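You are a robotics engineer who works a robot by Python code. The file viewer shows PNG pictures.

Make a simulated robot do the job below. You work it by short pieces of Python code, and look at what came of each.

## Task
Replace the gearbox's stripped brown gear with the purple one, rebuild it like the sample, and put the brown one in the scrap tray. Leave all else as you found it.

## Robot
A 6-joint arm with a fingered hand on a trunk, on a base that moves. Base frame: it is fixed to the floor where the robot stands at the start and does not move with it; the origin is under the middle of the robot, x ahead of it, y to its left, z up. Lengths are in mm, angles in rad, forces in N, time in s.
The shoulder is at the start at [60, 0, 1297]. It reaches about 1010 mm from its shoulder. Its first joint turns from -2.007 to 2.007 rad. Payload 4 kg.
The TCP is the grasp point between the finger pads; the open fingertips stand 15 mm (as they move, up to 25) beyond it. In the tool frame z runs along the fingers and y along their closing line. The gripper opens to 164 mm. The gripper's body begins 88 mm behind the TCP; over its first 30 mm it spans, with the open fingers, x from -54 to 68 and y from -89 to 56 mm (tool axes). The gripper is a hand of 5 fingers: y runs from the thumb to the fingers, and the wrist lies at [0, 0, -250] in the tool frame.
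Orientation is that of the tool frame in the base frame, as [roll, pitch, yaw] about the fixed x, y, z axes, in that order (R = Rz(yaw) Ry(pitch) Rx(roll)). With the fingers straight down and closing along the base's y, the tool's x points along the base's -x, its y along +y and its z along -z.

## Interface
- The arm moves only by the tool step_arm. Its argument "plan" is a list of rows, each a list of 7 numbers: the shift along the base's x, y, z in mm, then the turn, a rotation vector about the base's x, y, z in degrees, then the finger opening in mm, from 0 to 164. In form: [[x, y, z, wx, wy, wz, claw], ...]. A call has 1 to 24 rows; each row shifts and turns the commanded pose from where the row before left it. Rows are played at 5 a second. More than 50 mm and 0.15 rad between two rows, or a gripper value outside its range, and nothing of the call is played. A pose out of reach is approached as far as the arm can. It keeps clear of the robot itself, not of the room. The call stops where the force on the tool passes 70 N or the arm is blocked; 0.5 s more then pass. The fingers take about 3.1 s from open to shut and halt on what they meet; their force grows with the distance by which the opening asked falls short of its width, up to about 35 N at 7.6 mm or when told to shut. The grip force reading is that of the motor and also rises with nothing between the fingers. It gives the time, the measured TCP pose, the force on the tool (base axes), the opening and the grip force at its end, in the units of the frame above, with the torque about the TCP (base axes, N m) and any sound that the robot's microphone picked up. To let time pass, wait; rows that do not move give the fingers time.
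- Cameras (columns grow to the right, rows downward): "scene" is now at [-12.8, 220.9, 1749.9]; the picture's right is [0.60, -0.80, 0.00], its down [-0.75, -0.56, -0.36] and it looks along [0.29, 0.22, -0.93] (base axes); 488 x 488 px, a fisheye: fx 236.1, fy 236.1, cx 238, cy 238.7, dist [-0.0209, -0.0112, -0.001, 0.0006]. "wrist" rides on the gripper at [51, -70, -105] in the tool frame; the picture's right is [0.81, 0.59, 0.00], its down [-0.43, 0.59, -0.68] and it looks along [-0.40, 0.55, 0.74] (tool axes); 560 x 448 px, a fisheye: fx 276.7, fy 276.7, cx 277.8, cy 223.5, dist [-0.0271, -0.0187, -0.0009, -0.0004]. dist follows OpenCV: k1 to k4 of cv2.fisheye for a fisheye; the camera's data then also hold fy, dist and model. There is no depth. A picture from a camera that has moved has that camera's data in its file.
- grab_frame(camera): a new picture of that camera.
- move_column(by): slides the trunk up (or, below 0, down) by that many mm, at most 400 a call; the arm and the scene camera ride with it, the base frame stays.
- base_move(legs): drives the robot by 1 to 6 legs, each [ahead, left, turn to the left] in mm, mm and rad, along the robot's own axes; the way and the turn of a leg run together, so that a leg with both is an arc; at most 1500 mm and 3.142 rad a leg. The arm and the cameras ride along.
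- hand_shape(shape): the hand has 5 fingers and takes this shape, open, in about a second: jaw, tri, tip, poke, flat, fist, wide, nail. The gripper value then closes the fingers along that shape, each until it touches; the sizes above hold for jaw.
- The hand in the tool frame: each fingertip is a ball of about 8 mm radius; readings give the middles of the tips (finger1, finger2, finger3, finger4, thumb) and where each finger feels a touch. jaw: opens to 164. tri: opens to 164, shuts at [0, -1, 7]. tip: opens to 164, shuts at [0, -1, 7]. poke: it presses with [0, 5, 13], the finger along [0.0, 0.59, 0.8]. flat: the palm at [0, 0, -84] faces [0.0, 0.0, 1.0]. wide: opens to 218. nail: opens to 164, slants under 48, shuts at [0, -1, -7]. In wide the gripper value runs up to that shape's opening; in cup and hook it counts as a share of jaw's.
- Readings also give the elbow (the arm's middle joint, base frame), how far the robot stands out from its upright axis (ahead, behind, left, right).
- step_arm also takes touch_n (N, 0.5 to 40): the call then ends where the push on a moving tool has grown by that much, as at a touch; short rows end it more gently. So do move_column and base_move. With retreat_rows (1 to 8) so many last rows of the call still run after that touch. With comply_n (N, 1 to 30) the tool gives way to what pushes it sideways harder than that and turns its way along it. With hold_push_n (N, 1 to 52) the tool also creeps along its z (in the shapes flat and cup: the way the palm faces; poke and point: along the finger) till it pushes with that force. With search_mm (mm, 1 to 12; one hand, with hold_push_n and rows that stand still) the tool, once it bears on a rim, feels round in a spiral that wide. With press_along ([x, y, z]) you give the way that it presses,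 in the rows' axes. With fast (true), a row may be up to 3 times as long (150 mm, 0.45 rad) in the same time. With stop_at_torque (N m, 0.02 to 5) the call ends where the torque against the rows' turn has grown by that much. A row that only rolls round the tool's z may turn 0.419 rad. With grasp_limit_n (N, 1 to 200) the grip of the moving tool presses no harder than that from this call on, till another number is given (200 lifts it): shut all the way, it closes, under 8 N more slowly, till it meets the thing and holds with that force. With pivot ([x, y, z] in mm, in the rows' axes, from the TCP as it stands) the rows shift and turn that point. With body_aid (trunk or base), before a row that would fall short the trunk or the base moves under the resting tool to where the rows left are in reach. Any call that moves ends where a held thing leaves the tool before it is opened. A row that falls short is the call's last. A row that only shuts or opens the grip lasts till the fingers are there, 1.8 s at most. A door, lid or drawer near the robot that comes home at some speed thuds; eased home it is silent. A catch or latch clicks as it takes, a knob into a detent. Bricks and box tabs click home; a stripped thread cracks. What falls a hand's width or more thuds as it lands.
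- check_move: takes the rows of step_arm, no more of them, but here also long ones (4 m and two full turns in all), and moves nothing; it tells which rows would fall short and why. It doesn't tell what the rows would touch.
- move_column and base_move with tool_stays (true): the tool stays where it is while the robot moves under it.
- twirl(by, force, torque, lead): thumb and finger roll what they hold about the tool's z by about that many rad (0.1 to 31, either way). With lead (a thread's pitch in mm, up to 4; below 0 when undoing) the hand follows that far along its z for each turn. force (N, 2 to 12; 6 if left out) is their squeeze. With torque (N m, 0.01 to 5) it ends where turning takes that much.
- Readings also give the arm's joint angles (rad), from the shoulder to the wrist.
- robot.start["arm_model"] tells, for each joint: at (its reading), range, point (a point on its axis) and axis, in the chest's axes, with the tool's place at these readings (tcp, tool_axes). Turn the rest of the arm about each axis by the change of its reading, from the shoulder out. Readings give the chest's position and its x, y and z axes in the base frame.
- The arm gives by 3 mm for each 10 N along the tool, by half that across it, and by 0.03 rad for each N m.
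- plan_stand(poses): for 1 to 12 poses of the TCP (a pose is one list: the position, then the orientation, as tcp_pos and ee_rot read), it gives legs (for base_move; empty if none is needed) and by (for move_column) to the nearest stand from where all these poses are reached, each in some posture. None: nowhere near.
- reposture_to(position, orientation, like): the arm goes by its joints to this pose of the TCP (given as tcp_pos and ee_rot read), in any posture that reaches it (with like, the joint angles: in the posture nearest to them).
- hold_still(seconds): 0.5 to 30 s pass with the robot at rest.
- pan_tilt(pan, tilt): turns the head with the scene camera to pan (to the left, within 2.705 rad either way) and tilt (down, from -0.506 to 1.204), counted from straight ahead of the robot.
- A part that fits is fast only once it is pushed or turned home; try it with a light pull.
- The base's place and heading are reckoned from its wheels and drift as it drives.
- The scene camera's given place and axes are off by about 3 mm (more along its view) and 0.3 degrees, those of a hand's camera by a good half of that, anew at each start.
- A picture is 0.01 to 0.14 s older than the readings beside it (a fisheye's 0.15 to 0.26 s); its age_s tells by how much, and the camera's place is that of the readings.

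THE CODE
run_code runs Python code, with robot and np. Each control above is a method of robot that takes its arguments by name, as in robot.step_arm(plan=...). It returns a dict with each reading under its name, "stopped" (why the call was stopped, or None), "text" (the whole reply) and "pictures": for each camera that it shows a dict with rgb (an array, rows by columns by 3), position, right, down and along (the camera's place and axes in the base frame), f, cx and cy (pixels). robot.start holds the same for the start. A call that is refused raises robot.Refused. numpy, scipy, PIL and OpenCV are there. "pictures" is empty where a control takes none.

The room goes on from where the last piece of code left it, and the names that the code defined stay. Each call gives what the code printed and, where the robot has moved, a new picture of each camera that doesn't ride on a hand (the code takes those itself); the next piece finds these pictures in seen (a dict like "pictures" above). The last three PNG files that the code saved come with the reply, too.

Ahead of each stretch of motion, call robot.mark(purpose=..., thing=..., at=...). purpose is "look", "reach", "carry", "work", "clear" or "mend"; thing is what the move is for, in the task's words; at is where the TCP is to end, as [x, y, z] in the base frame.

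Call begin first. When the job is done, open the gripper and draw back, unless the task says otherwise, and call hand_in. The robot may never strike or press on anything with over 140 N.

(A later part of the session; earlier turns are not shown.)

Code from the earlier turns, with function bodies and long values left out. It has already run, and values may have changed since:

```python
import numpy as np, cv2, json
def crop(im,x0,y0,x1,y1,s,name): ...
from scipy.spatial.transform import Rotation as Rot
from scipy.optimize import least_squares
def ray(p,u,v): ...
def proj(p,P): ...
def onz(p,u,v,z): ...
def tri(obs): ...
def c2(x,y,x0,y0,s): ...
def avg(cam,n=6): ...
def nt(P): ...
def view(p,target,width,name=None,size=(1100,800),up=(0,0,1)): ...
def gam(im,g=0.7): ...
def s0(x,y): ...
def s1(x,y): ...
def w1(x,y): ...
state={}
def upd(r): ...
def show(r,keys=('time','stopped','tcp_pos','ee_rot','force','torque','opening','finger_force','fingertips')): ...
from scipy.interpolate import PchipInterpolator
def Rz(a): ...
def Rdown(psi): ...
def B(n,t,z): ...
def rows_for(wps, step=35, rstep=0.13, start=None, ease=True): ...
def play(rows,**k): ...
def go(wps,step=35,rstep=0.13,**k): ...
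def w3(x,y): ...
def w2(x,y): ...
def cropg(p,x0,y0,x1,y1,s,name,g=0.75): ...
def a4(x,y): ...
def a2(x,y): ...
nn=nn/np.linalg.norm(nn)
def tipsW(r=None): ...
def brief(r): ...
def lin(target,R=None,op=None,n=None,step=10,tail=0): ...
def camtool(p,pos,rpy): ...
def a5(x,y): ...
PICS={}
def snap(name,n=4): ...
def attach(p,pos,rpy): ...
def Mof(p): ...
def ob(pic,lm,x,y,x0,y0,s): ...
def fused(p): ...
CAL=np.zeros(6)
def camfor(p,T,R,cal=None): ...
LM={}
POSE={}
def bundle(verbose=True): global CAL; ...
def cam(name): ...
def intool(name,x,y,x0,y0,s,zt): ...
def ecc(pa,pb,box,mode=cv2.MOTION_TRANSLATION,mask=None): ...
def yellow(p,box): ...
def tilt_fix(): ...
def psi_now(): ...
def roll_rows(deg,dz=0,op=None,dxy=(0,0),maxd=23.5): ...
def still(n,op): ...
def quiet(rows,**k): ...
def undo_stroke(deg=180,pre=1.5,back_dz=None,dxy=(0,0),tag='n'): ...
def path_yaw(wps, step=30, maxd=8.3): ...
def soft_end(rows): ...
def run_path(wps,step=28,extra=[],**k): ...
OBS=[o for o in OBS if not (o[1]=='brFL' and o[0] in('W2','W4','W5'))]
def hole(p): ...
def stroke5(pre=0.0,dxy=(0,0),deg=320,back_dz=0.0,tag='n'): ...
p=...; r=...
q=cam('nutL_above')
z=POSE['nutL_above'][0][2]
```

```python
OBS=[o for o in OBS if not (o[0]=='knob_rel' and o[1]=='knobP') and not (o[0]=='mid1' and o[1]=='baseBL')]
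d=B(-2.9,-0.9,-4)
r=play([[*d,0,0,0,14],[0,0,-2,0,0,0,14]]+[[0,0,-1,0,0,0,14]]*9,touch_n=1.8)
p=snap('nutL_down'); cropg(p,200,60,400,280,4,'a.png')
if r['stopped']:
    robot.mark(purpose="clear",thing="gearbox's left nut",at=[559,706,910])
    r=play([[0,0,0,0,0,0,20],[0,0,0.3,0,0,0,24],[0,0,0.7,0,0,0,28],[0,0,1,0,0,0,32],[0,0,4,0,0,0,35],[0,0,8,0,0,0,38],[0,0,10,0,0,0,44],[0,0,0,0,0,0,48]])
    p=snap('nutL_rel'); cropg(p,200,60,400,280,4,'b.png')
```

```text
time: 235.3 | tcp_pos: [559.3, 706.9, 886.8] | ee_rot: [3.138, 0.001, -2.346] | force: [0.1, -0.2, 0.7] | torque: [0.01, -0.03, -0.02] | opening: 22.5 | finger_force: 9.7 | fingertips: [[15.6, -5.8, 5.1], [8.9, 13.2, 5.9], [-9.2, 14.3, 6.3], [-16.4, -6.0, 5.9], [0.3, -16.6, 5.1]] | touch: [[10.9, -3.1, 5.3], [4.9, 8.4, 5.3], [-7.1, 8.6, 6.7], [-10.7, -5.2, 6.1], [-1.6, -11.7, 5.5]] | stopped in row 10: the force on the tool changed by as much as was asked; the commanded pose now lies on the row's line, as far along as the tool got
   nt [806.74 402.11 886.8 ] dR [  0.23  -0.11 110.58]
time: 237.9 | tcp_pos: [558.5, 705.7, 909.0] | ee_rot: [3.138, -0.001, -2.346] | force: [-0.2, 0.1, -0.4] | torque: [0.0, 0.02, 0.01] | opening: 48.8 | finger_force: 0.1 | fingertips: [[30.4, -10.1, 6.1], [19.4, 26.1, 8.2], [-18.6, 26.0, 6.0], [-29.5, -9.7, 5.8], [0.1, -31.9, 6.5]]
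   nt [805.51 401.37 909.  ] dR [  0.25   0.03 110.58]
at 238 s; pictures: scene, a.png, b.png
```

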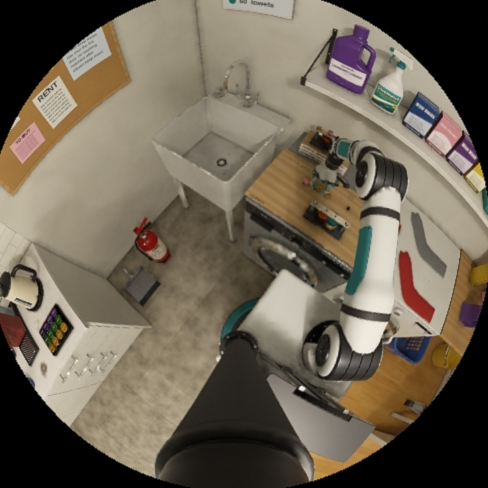

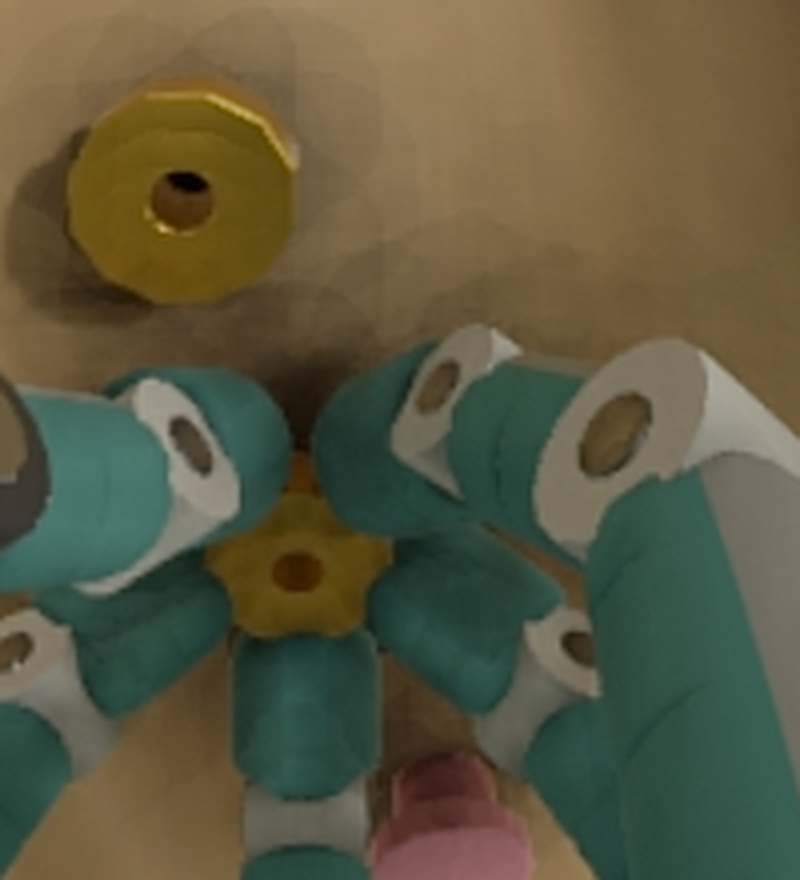

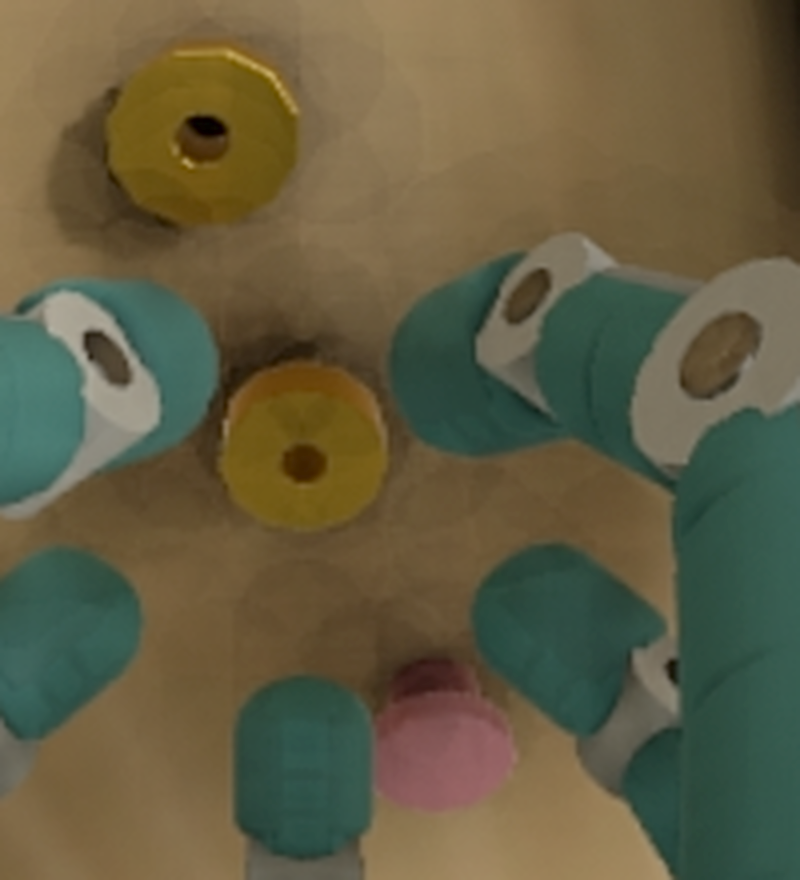

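```python
ob('nutL_rel','nutRP',202,141,200,60,4); ob('nutL_down','nutRP',182,202,200,60,4); ob('nutL_rel','nutLP',304,463,200,60,4); ob('nutL_rel','knobP',445,758,200,60,4)
robot.mark(purpose="reach",thing="gearbox's bridge",at=[round(x) for x in B(682,301,949)])
r=run_path([(B(795,395,965),25,80),(B(755,365,1003),-10,120)])
r=upd(robot.hand_shape(shape='tip')); state['open']=r['opening']
p=snap('mid2'); crop(p['rgb'],0,0,560,448,2,'a.png')
r=run_path([(B(695,312,1000),-55,70),(B(682,301,975),-65,54)],extra=[[0,0,-7,0,0,0,54],[0,0,-6,0,0,0,54],[0,0,-4,0,0,0,54],[0,0,0,0,0,0,54]])
p=snap('br_pre'); crop(p['rgb'],0,0,560,448,2,'b.png'); print(nt(fused(p)[0])); print(tipsW())
```

```text
time: 240.0 | tcp_pos: [528.7, 651.1, 1003.5] | ee_rot: [3.139, -0.005, 2.959] | force: [0.2, -0.5, 0.6] | torque: [-0.02, -0.01, 0.02] | opening: 108.0 | finger_force: 0.0 | fingertips: [[59.2, -19.4, 6.6], [36.5, 49.5, 6.9], [-37.4, 49.4, 6.9], [-58.8, -18.8, 7.0], [0.4, -63.0, 6.7]]
   nt [ 755.32  364.61 1003.5 ] dR [ 0.3   0.14 54.54]
time: 243.8 | tcp_pos: [488.5, 562.9, 957.9] | ee_rot: [3.14, -0.001, 2.009] | force: [-0.5, 0.0, -0.7] | torque: [0.02, 0.0, -0.01] | opening: 51.6 | finger_force: 0.0 | fingertips: [[108.8, -34.5, -7.0], [19.3, 27.2, 6.3], [-19.4, 26.9, 6.8], [-111.0, -35.4, -8.8], [-0.3, -33.6, 7.5]]
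   nt [681.44 301.86 957.9 ] dR [ 0.09 -0.06  0.11]
[681.61 302.2  958.22]
[[647.02 410.69 964.95]
 [708.67 321.15 951.66]
 [708.34 282.45 951.12]
 [645.94 190.89 966.53]
 [647.86 301.6  950.35]]
at 244 s; pictures: scene, a.png, b.png
```

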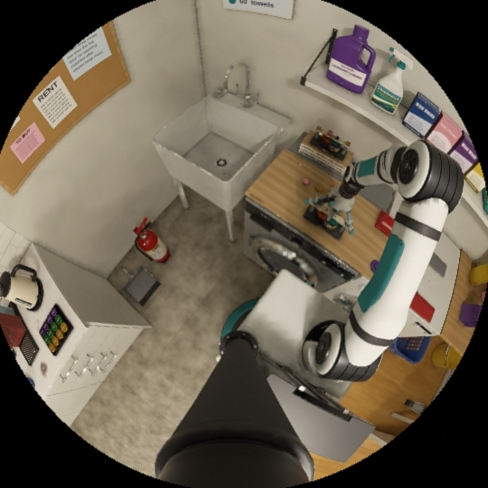

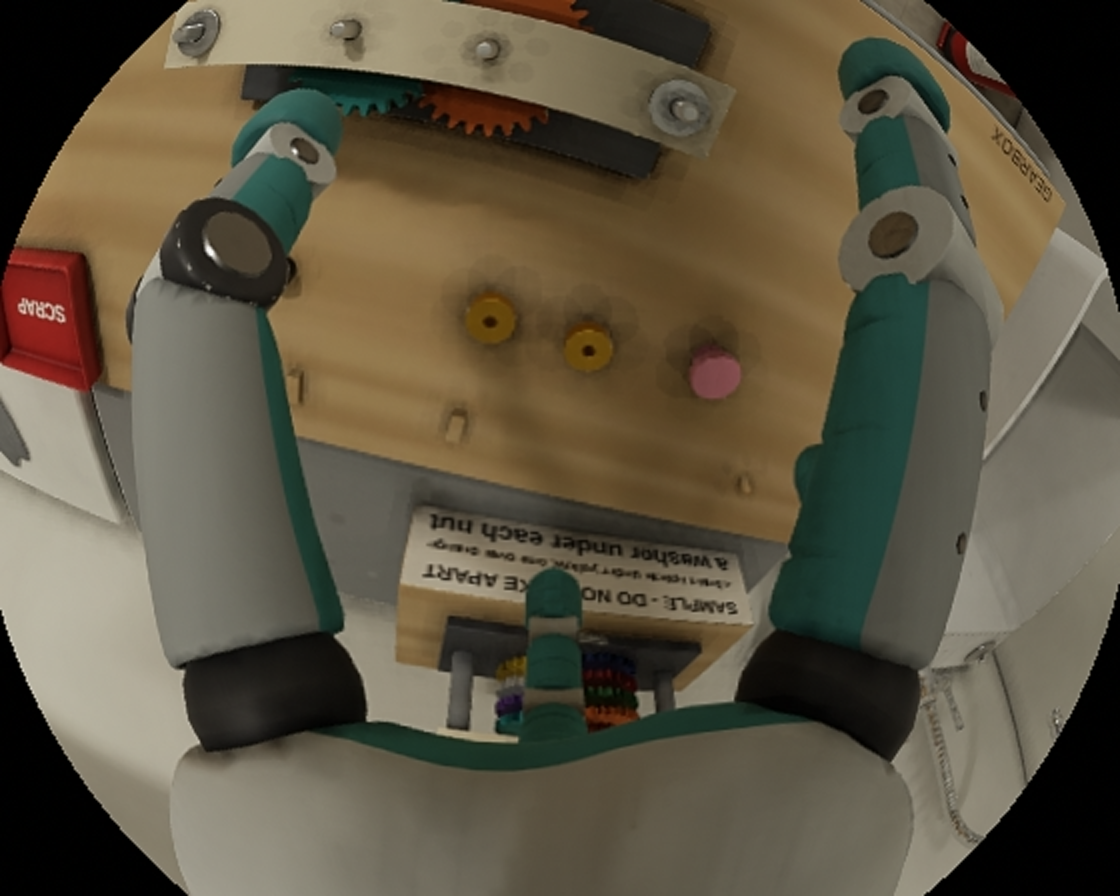

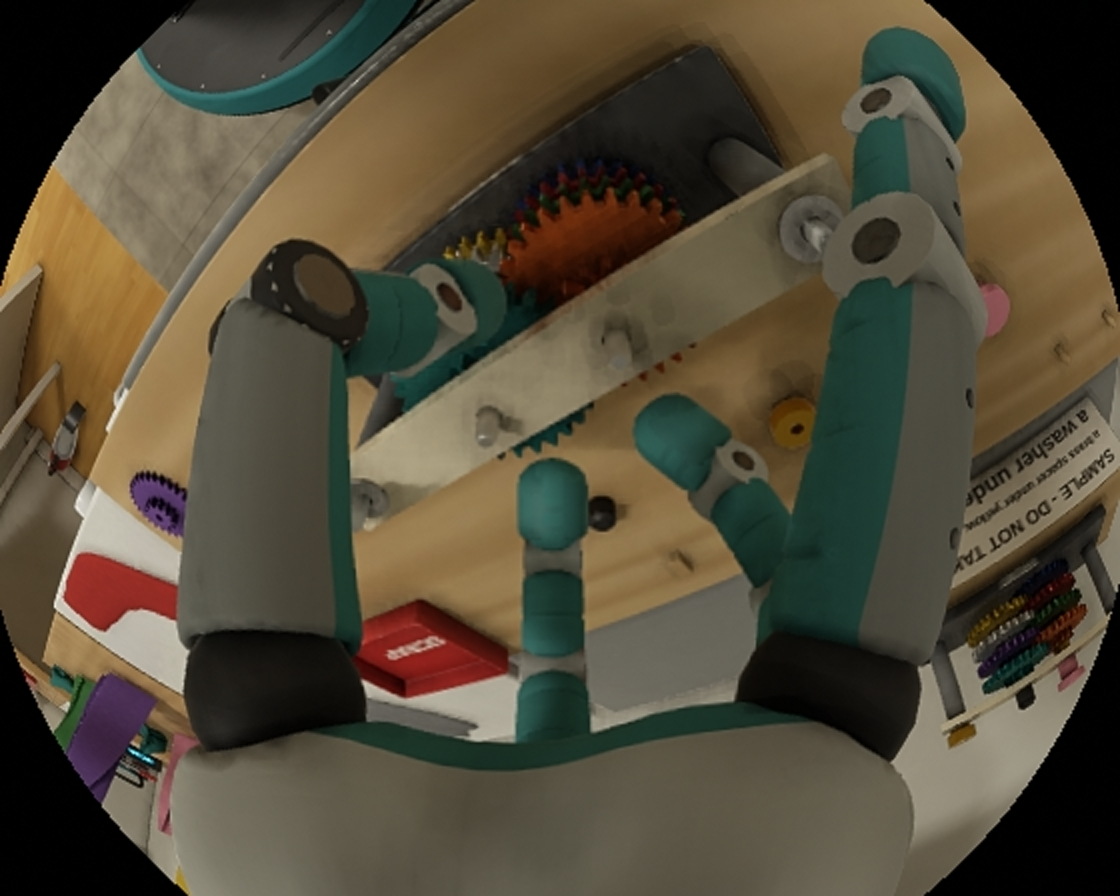

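```python
cropg(PICS['mid2'],300,20,380,90,12,'a.png')
cropg(PICS['mid2'],70,0,270,50,7,'b.png')
cropg(PICS['br_pre'],160,60,440,280,5,'c.png')
```

```text
at 244 s; pictures: a.png, b.png, c.png
```

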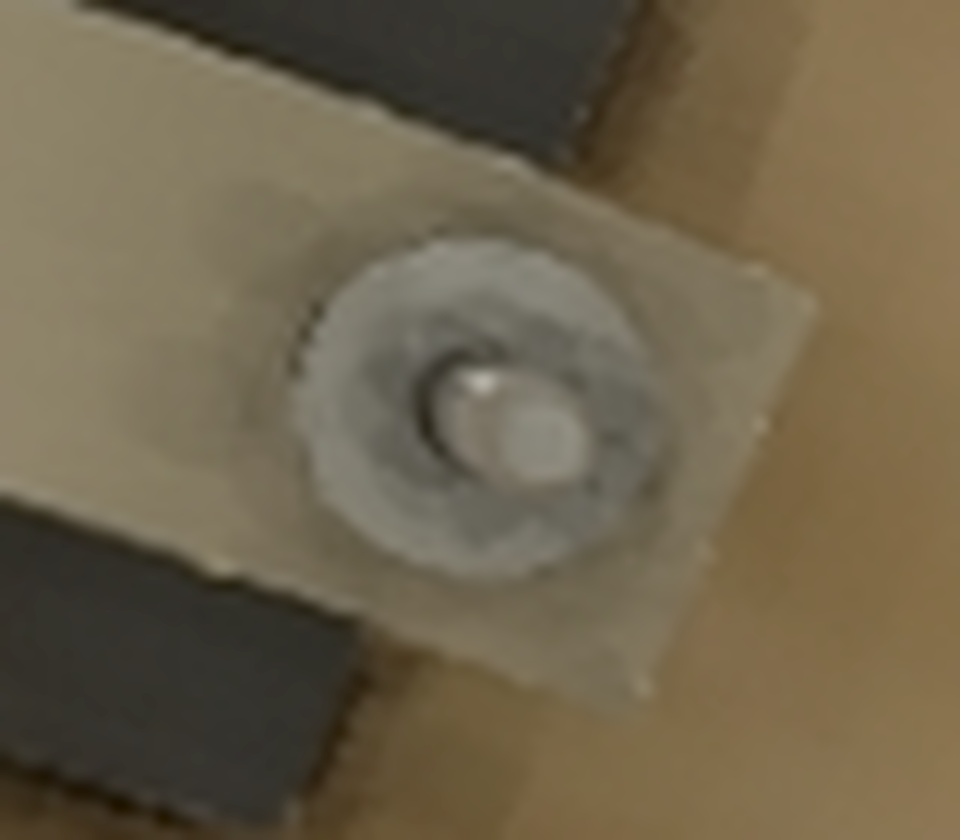

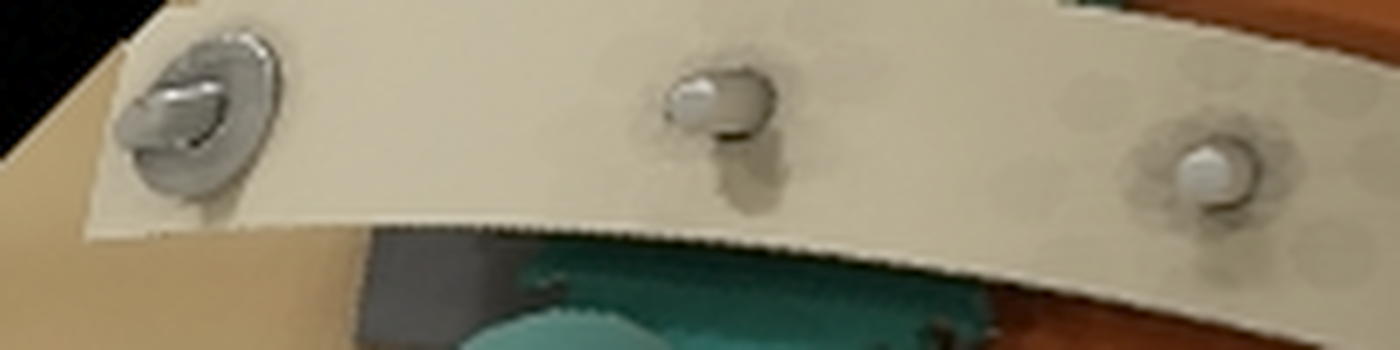

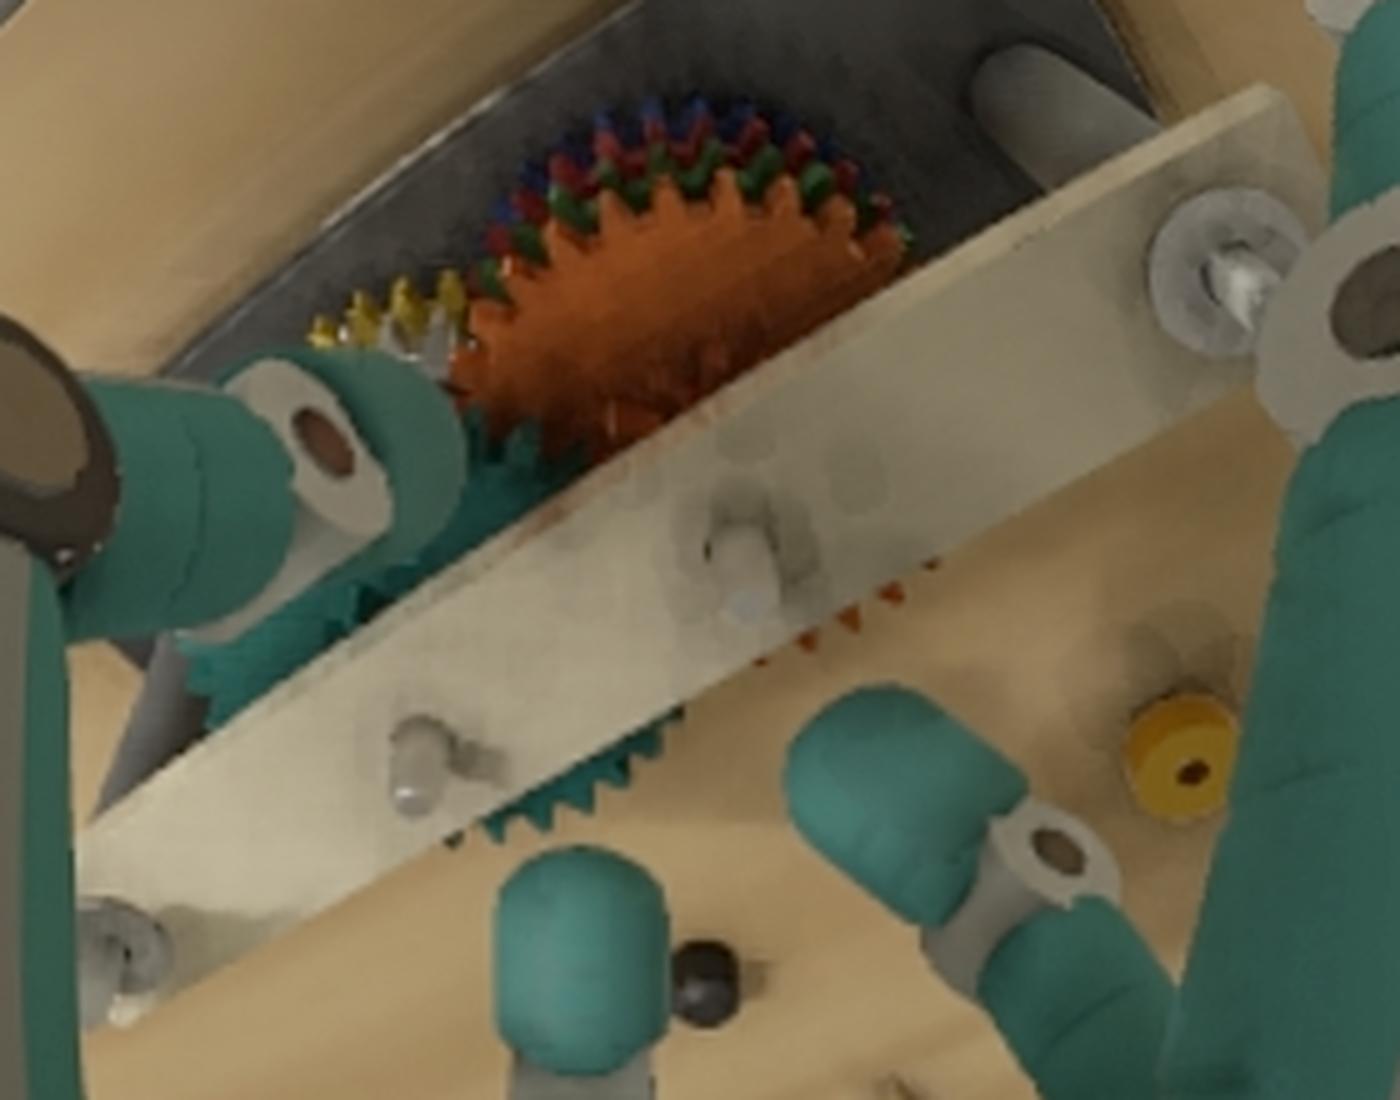

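```python
for lm,x,y in [('studL',541,441),('brFL',820,298),('brBL',633,718)]: ob('mid2',lm,x,y,300,20,12)
for lm,x,y in [('studR',133,128),('shR',688,104),('shL',1203,175),('brBR',86,238)]: ob('mid2',lm,x,y,70,0,7)
for lm,x,y in [('nutRP',490,322),('nutLP',588,351),('knobP',715,376),('rail2',455,429)]: ob('mid2',lm,x,y,0,0,2)
for lm,x,y in [('shL',747,607),('shR',411,802),('brFL',1288,100),('nutRP',1193,772),('capP',705,999)]: ob('br_pre',lm,x,y,160,60,5)
ob('br_pre','baseFL',702,46,0,0,2)
bundle(False); print(CAL); 
for k,v in LM.items(): print(k,nt(v))
print(nt(POSE['br_pre'][0]))
q=cam('br_pre'); o=np.array(q['position'])
def onplane(q,u,v,nval):
    d=ray(q,u,v); o=np.array(q['position']); return nt(o+d*(nval-o@nn)/(d@nn))
print(onplane(q,*c2(1260,84,160,60,5),669.3),onplane(q,*c2(1288,100,160,60,5),669.3))
print(onplane(q,*c2(900,281,160,60,5),669.3),onplane(q,*c2(905,306,160,60,5),669.3))
```

```text
[-0.26 -0.66 -1.86 -2.93  1.67 -3.49]
studR [681.93 222.47 958.23]
studL [681.47 379.37 958.43]
pink [681.57 322.11 964.2 ]
black [681.99 279.35 958.61]
baseFR [642.92 206.31 873.08]
baseFL [641.38 395.48 869.37]
brFR [669.22 208.95 945.22]
brFL [668.25 393.5  944.02]
cube2 [807.8  351.15 869.5 ]
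cube1 [807.63 401.1  870.39]
baseBR [721.33 206.95 872.69]
shL [681.52 322.07 956.06]
shR [681.97 279.95 955.81]
brBR [695.05 209.4  944.88]
rail1 [885.03 251.45 871.57]
rail2 [887.87 350.98 869.41]
capP [813.1  239.76 875.35]
baseBL [718.79 396.05 871.24]
nutRP [805.86 351.77 883.09]
knobP [800.5  470.2  881.32]
brBL [693.16 393.73 943.02]
nutLP [807.05 400.95 883.32]
[682.88 301.72 958.41]
[669.3  394.25 935.59] [669.3  394.26 942.06]
[669.3  350.23 936.57] [669.3  349.43 942.35]
at 244 s; pictures: none, as the robot has not moved
```

```python
d=B(0.4,-0.6,-5)
r=play([[*d,0,0,0,50],[0,0,-3.5,0,0,0,50],[0,0,-2.0,0,0,0,47],[0,0,0,0,0,0,47]],touch_n=3)
p=snap('br_low'); print(nt(fused(p)[0]))
r=play([[0,0,0,0,0,0,40],[0,0,0,0,0,0,33]]+still(4,12),grasp_limit_n=14)
p=snap('br_grip'); print(nt(fused(p)[0])); print(tipsW())
cropg(p,160,60,440,280,5,'c.png')
```

```text
time: 245.2 | tcp_pos: [488.4, 562.3, 949.8] | ee_rot: [3.14, -0.001, 2.009] | force: [0.6, 0.7, 0.3] | torque: [-0.03, -0.02, 0.03] | opening: 45.1 | finger_force: 0.1 | fingertips: [[112.2, -35.5, -10.1], [18.5, 24.6, 6.6], [-17.3, 25.0, 7.4], [-110.4, -35.9, -8.6], [-0.6, -30.7, 7.0]]
   nt [681.1  301.36 949.8 ] dR [ 0.09 -0.06  0.11]
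[681.2  301.37 948.69]
time: 247.8 | tcp_pos: [488.6, 562.4, 949.9] | ee_rot: [3.14, -0.001, 2.009] | force: [0.8, 1.4, -1.2] | mean force: [0.45, 0.24, 0.01] | torque: [-0.02, -0.02, 0.01] | opening: 32.8 | finger_force: 13.4 | fingertips: [[92.0, -30.4, 4.5], [11.4, 17.5, 4.6], [-11.8, 17.7, 4.8], [-91.1, -30.5, 3.9], [0.1, -19.4, 4.2]] | touch: [-, [11.6, 12.1, 4.5], [-11.5, 11.8, 4.5], -, [-0.9, -14.0, 5.5]]
   nt [681.32 301.37 949.9 ] dR [ 0.09 -0.06  0.11]
[681.43 301.38 948.74]
[[651.01 393.4  945.44]
 [698.84 312.76 945.34]
 [699.02 289.56 945.12]
 [650.75 210.3  945.86]
 [661.93 301.49 945.67]]
at 248 s; pictures: scene, c.png
```

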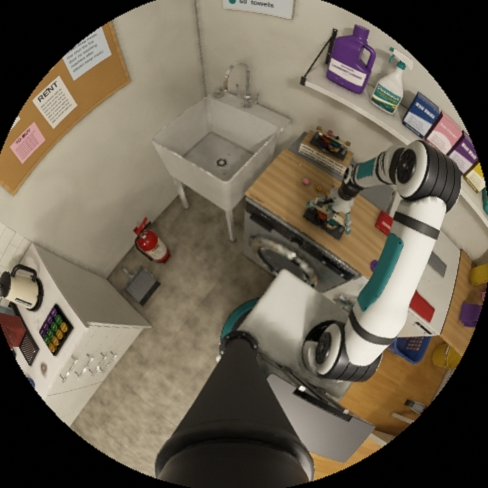

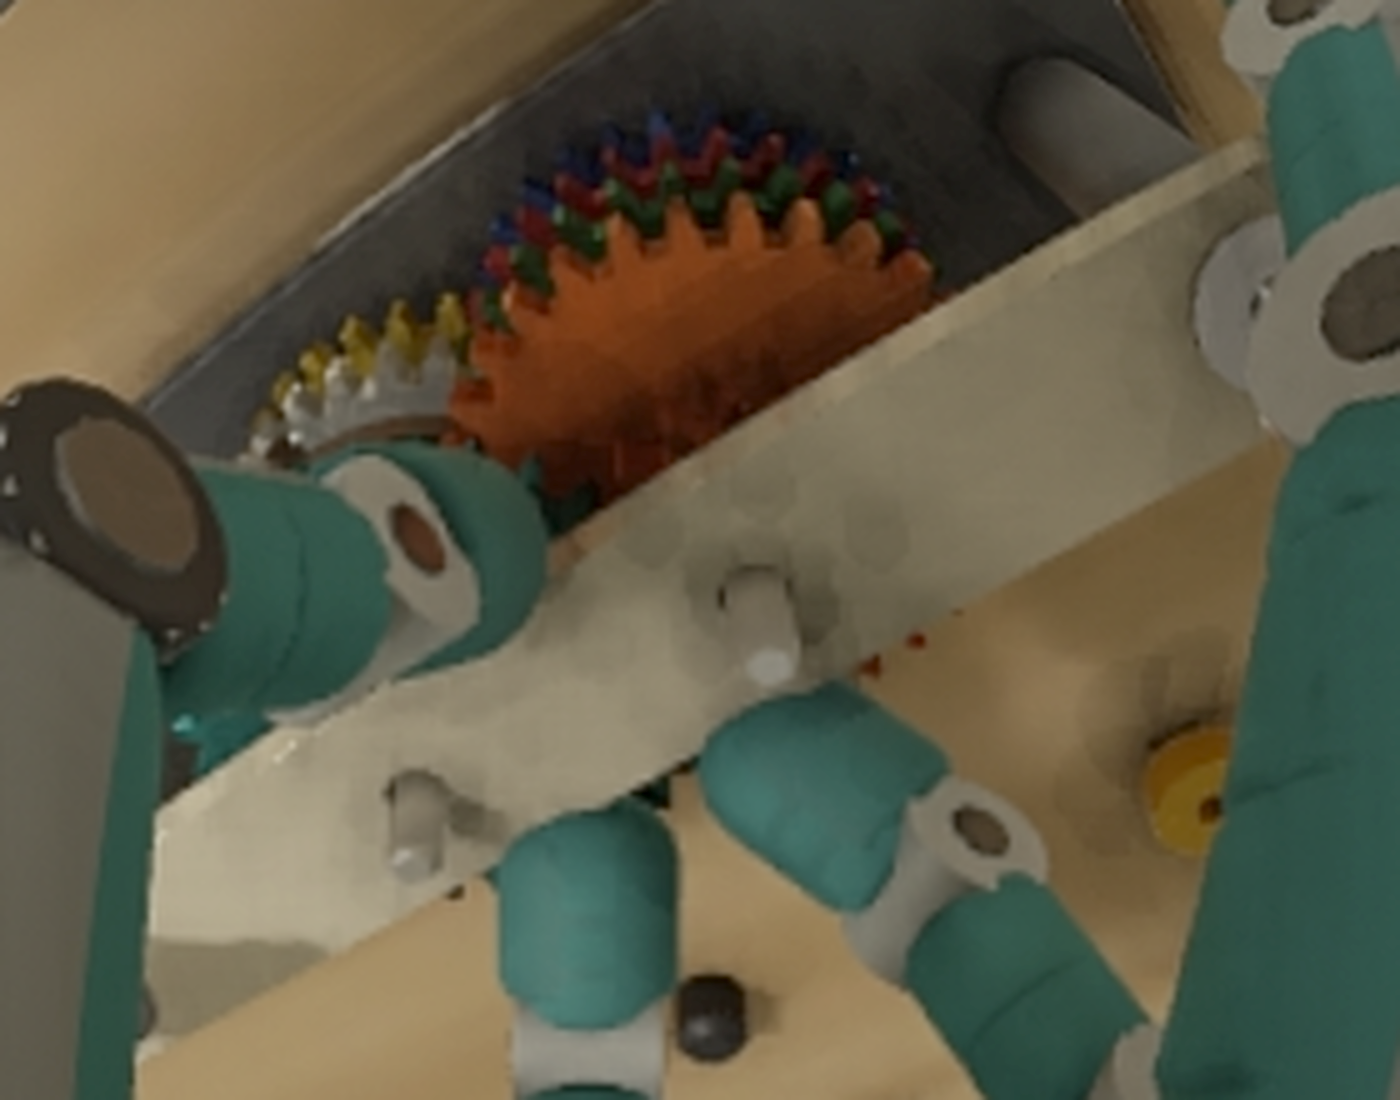

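```python
def pnp(name,obs,verbose=True,sp=0.6,sr=1.3,spx=0.35):
    p=PICS[name]; T0,R0_=fused(p)
    def f(x):
        q=camfor(p,T0+x[:3],Rot.from_rotvec(x[3:]/1000).as_matrix()@R0_)
        return np.concatenate([x[:3]/sp,x[3:]/sr]+[(proj(q,LM[k])-[u,v])/spx for k,u,v in obs])
    s=least_squares(f,np.zeros(6),loss='soft_l1',f_scale=2); x=s.x
    POSE[name]=(T0+x[:3],Rot.from_rotvec(x[3:]/1000).as_matrix()@R0_)
    if verbose: print(name,'tcp',nt(POSE[name][0]),'corr',x,'res',(f(x)[6:]*spx).round(1))
    return POSE[name]
def O(k,x,y,x0,y0,s): return (k,*c2(x,y,x0,y0,s))
pnp('br_grip',[O('shL',767,666,160,60,5),O('shR',413,866,160,60,5),O('nutRP',1217,806,160,60,5),O('capP',712,1034,160,60,5)])
```

```text
br_grip tcp [682.32 300.86 948.88] corr [ 1.02 -0.09  0.14 -0.31 -0.56 -0.67] res [ 0.3  0.1 -0.1 -0.1 -1.4  0.2  0.4  0.2]
at 248 s; pictures: none, as the robot has not moved
```

```python
robot.mark(purpose="reach",thing="gearbox's bridge",at=[489,562,946])
r=play([[0,0,0,0,0,0,37],[0,0,-2.7,0,0,0,37]]+still(4,12),grasp_limit_n=14)
p=snap('br_grip2'); print(nt(fused(p)[0])); print(tipsW())
cropg(p,160,60,440,280,5,'c.png')
```

```text
time: 249.8 | tcp_pos: [489.5, 563.2, 946.6] | ee_rot: [3.14, -0.001, 2.009] | force: [-0.2, -0.2, 1.1] | mean force: [0.78, 0.12, 0.27] | torque: [0.01, 0.03, -0.02] | opening: 31.7 | finger_force: 13.8 | fingertips: [[90.9, -29.7, 4.2], [11.2, 17.2, 4.7], [-12.4, 17.1, 4.5], [-89.7, -29.4, 4.8], [0.7, -19.6, 4.7]] | touch: [-, [10.6, 11.6, 4.6], [-11.7, 12.2, 4.9], -, [0.2, -14.7, 4.9]]
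   nt [682.48 301.71 946.6 ] dR [ 0.09 -0.06  0.11]
[681.58 302.23 945.87]
[[652.86 392.64 942.44]
 [699.69 312.9  941.94]
 [699.57 289.3  942.11]
 [653.01 212.04 941.66]
 [662.89 302.43 941.87]]
at 250 s; pictures: scene, c.png
```

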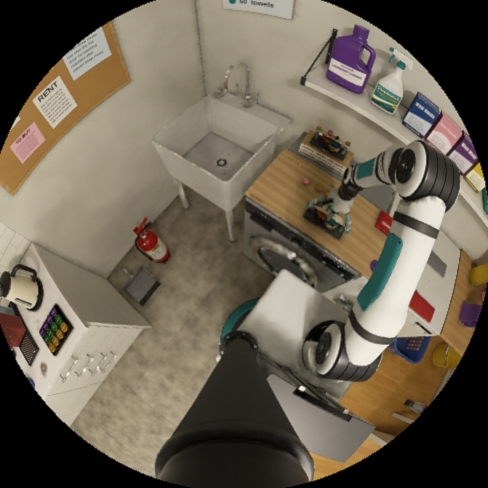

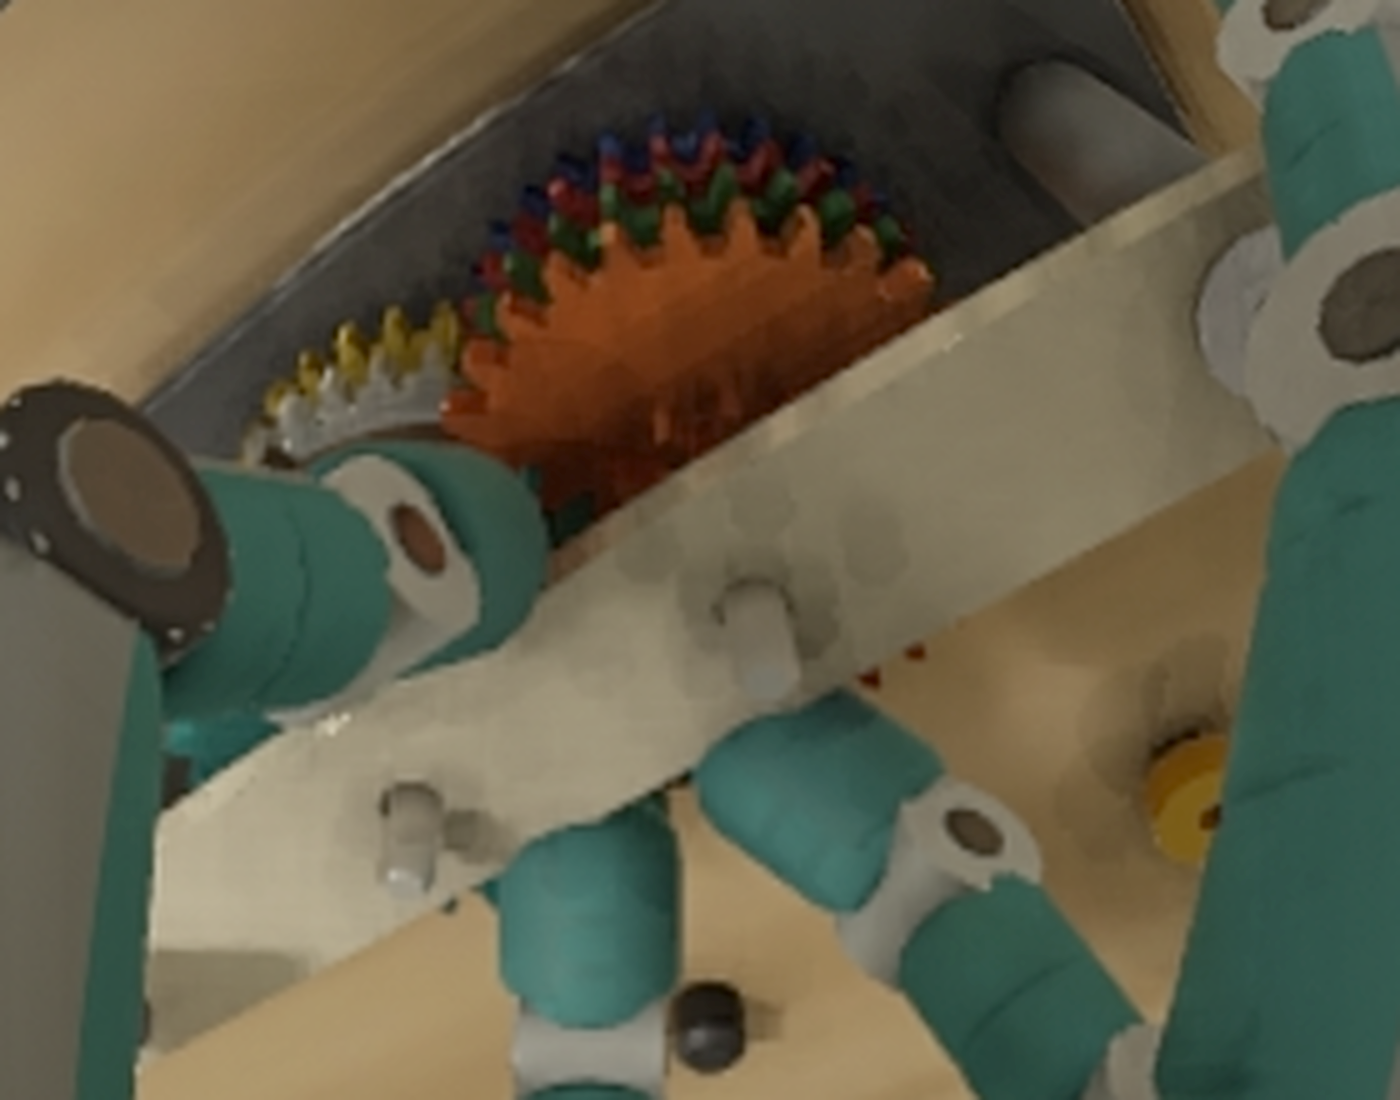

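```python
robot.mark(purpose="carry",thing="gearbox's bridge",at=[round(x) for x in B(887.5,301,876)])
r=play([[0,0,1.5,0,0,0,12]]*2+[[0,0,2.5,0,0,0,12]]*9+still(2,12),touch_n=7)
p=snap('br_up'); print(nt(fused(p)[0])); print(tipsW())
cropg(p,160,60,440,280,5,'c.png')
```

```text
time: 252.7 | tcp_pos: [490.2, 562.5, 970.3] | ee_rot: [3.14, -0.001, 2.009] | force: [-0.3, 0.0, -0.7] | mean force: [-0.09, 0.22, -0.39] | torque: [-0.01, -0.01, 0.0] | opening: 31.4 | finger_force: 14.2 | fingertips: [[88.9, -29.0, 5.6], [12.1, 16.2, 5.2], [-12.4, 17.1, 4.5], [-89.7, -29.4, 4.8], [0.7, -19.6, 4.7]] | touch: [-, [12.0, 10.4, 4.3], [-11.7, 12.3, 5.1], -, [-0.3, -15.3, 4.2]]
   nt [682.81 300.78 970.3 ] dR [ 0.09 -0.06  0.11]
[682.35 301.24 969.9 ]
[[653.9  389.71 964.74]
 [699.03 312.87 965.14]
 [699.91 288.37 965.81]
 [653.35 211.11 965.36]
 [663.22 301.5  965.57]]
at 253 s; pictures: scene, c.png
```

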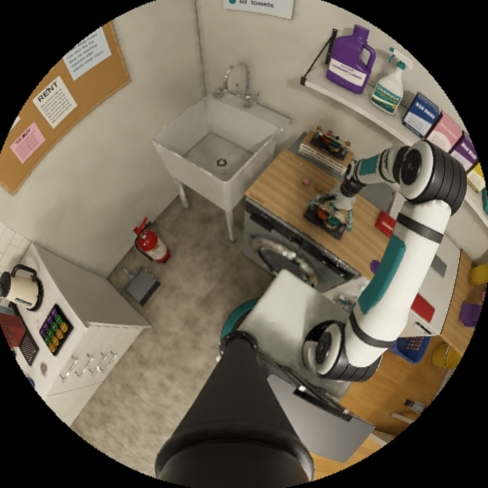

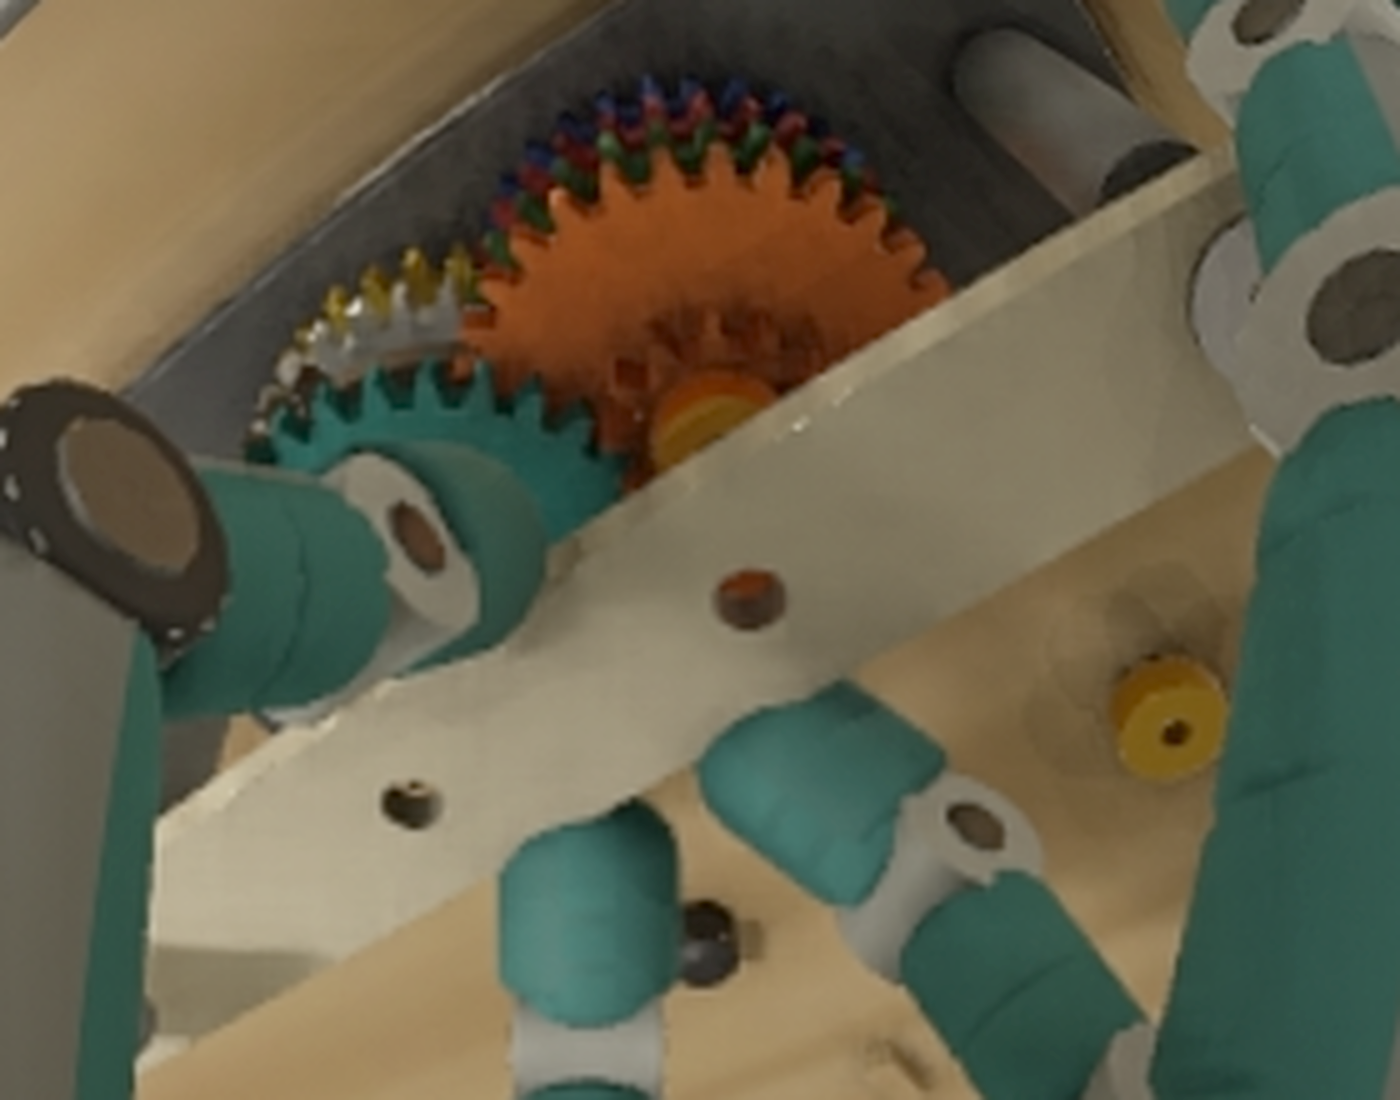

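```python
def eased(wps,N,op=None):
    # waypoints (pos, psi, opening) with smooth start and stop
    P=np.array([np.r_[state['pos'],psi_now(),state['open']]]+[np.r_[w[0],w[1],w[2]] for w in wps])
    L=np.r_[0,np.cumsum(np.maximum(np.linalg.norm(np.diff(P[:,:3],axis=0),axis=1),np.abs(np.diff(P[:,3]))*2)+1e-3)]
    f=PchipInterpolator(L,P)
    while True:
        s=np.linspace(0,1,N+1); s=(s-np.sin(2*np.pi*s)/(2*np.pi)*0.85)
        Q=f(s*L[-1]); D=np.diff(Q,axis=0)
        if np.linalg.norm(D[:,:3],axis=1).max()<49 and np.abs(D[:,3]).max()<8.4: break
        N+=1
    return [[*map(float,d[:3]),0.,0.,float(d[3]),float(np.clip(q[4],0,164))] for d,q in zip(D,Q[1:])]
ps=psi_now()
rows=eased([(B(690,301,982),ps,12),(B(770,301,978),ps,12),(B(865,301,925),ps,12),(B(887,301,888),ps,12)],16)+still(1,12)
r=play(rows)
p=snap('br_above'); print(nt(fused(p)[0])); print(tipsW())
crop(p['rgb'],0,0,560,448,2,'a.png')
```

```text
time: 256.2 | tcp_pos: [674.5, 649.5, 888.9] | ee_rot: [-3.141, -0.001, 2.009] | force: [0.9, 0.2, 0.4] | torque: [0.04, 0.0, 0.03] | opening: 32.0 | finger_force: 13.5 | fingertips: [[88.9, -29.0, 5.6], [12.1, 16.2, 5.2], [-12.4, 17.1, 4.5], [-89.7, -29.4, 4.8], [0.7, -19.6, 4.7]] | touch: [-, [11.5, 10.4, 4.1], [-11.7, 11.2, 5.7], -, [-0.4, -15.1, 5.0]]
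   nt [886.62 301.19 888.9 ] dR [0.04 0.06 0.11]
[886.6  301.29 888.07]
[[857.69 390.12 883.41]
 [902.82 313.28 883.7 ]
 [903.7  288.78 884.38]
 [857.14 211.52 884.03]
 [867.01 301.91 884.21]]
at 256 s; pictures: scene, a.png
```

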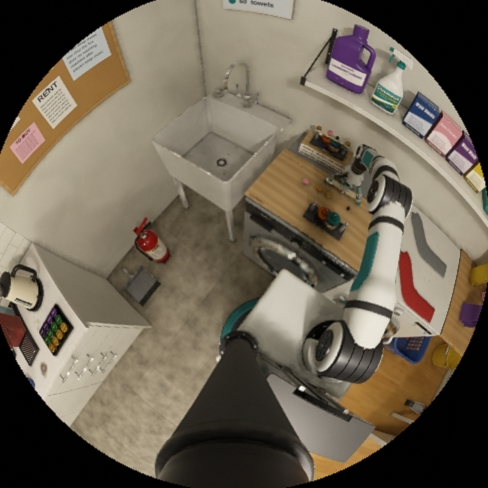

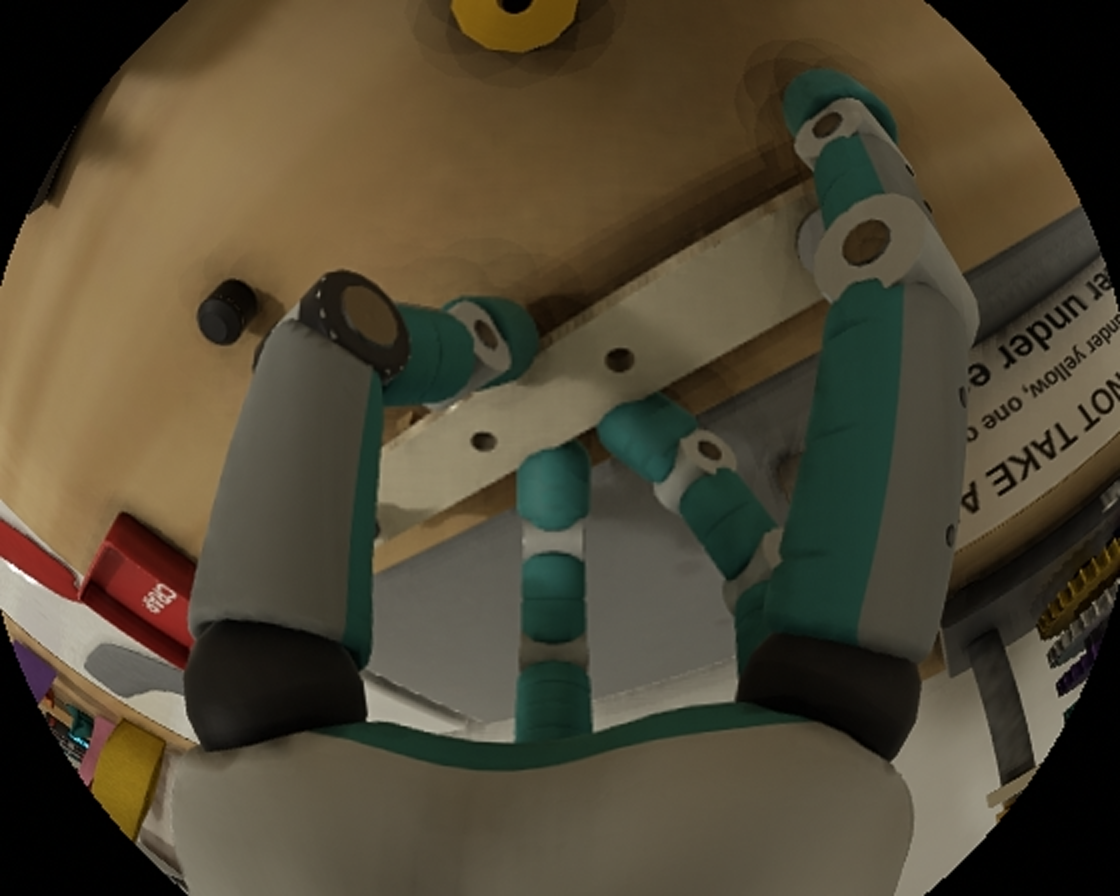

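```python
d=B(0.9,0,-3)
r=play([[*d,0,0,0,12],[0,0,-3,0,0,0,12],[0,0,-2,0,0,0,12]]+[[0,0,-0.8,0,0,0,12]]*9,touch_n=1.8)
p=snap('br_down'); print(nt(fused(p)[0])); print(tipsW())
cropg(p,160,60,440,280,4,'a.png')
```

```text
time: 258.3 | tcp_pos: [675.6, 649.4, 878.7] | ee_rot: [3.14, -0.001, 2.009] | force: [-1.1, -1.1, 1.1] | torque: [0.0, -0.03, 0.01] | opening: 32.0 | finger_force: 13.9 | fingertips: [[88.9, -29.0, 5.6], [12.1, 16.2, 5.2], [-12.4, 17.1, 4.5], [-89.7, -29.4, 4.8], [0.7, -19.6, 4.7]] | touch: [-, [12.5, 11.0, 5.1], [-11.4, 10.7, 4.6], -, [-0.1, -14.4, 4.7]] | stopped in row 8: the force on the tool changed by as much as was asked; the commanded pose now lies on the row's line, as far along as the tool got
   nt [887.57 300.63 878.7 ] dR [ 0.09 -0.06  0.11]
[887.05 300.95 878.21]
[[858.65 389.56 873.14]
 [903.79 312.72 873.54]
 [904.67 288.22 874.21]
 [858.1  210.96 873.76]
 [867.98 301.35 873.97]]
at 258 s; pictures: scene, a.png
```

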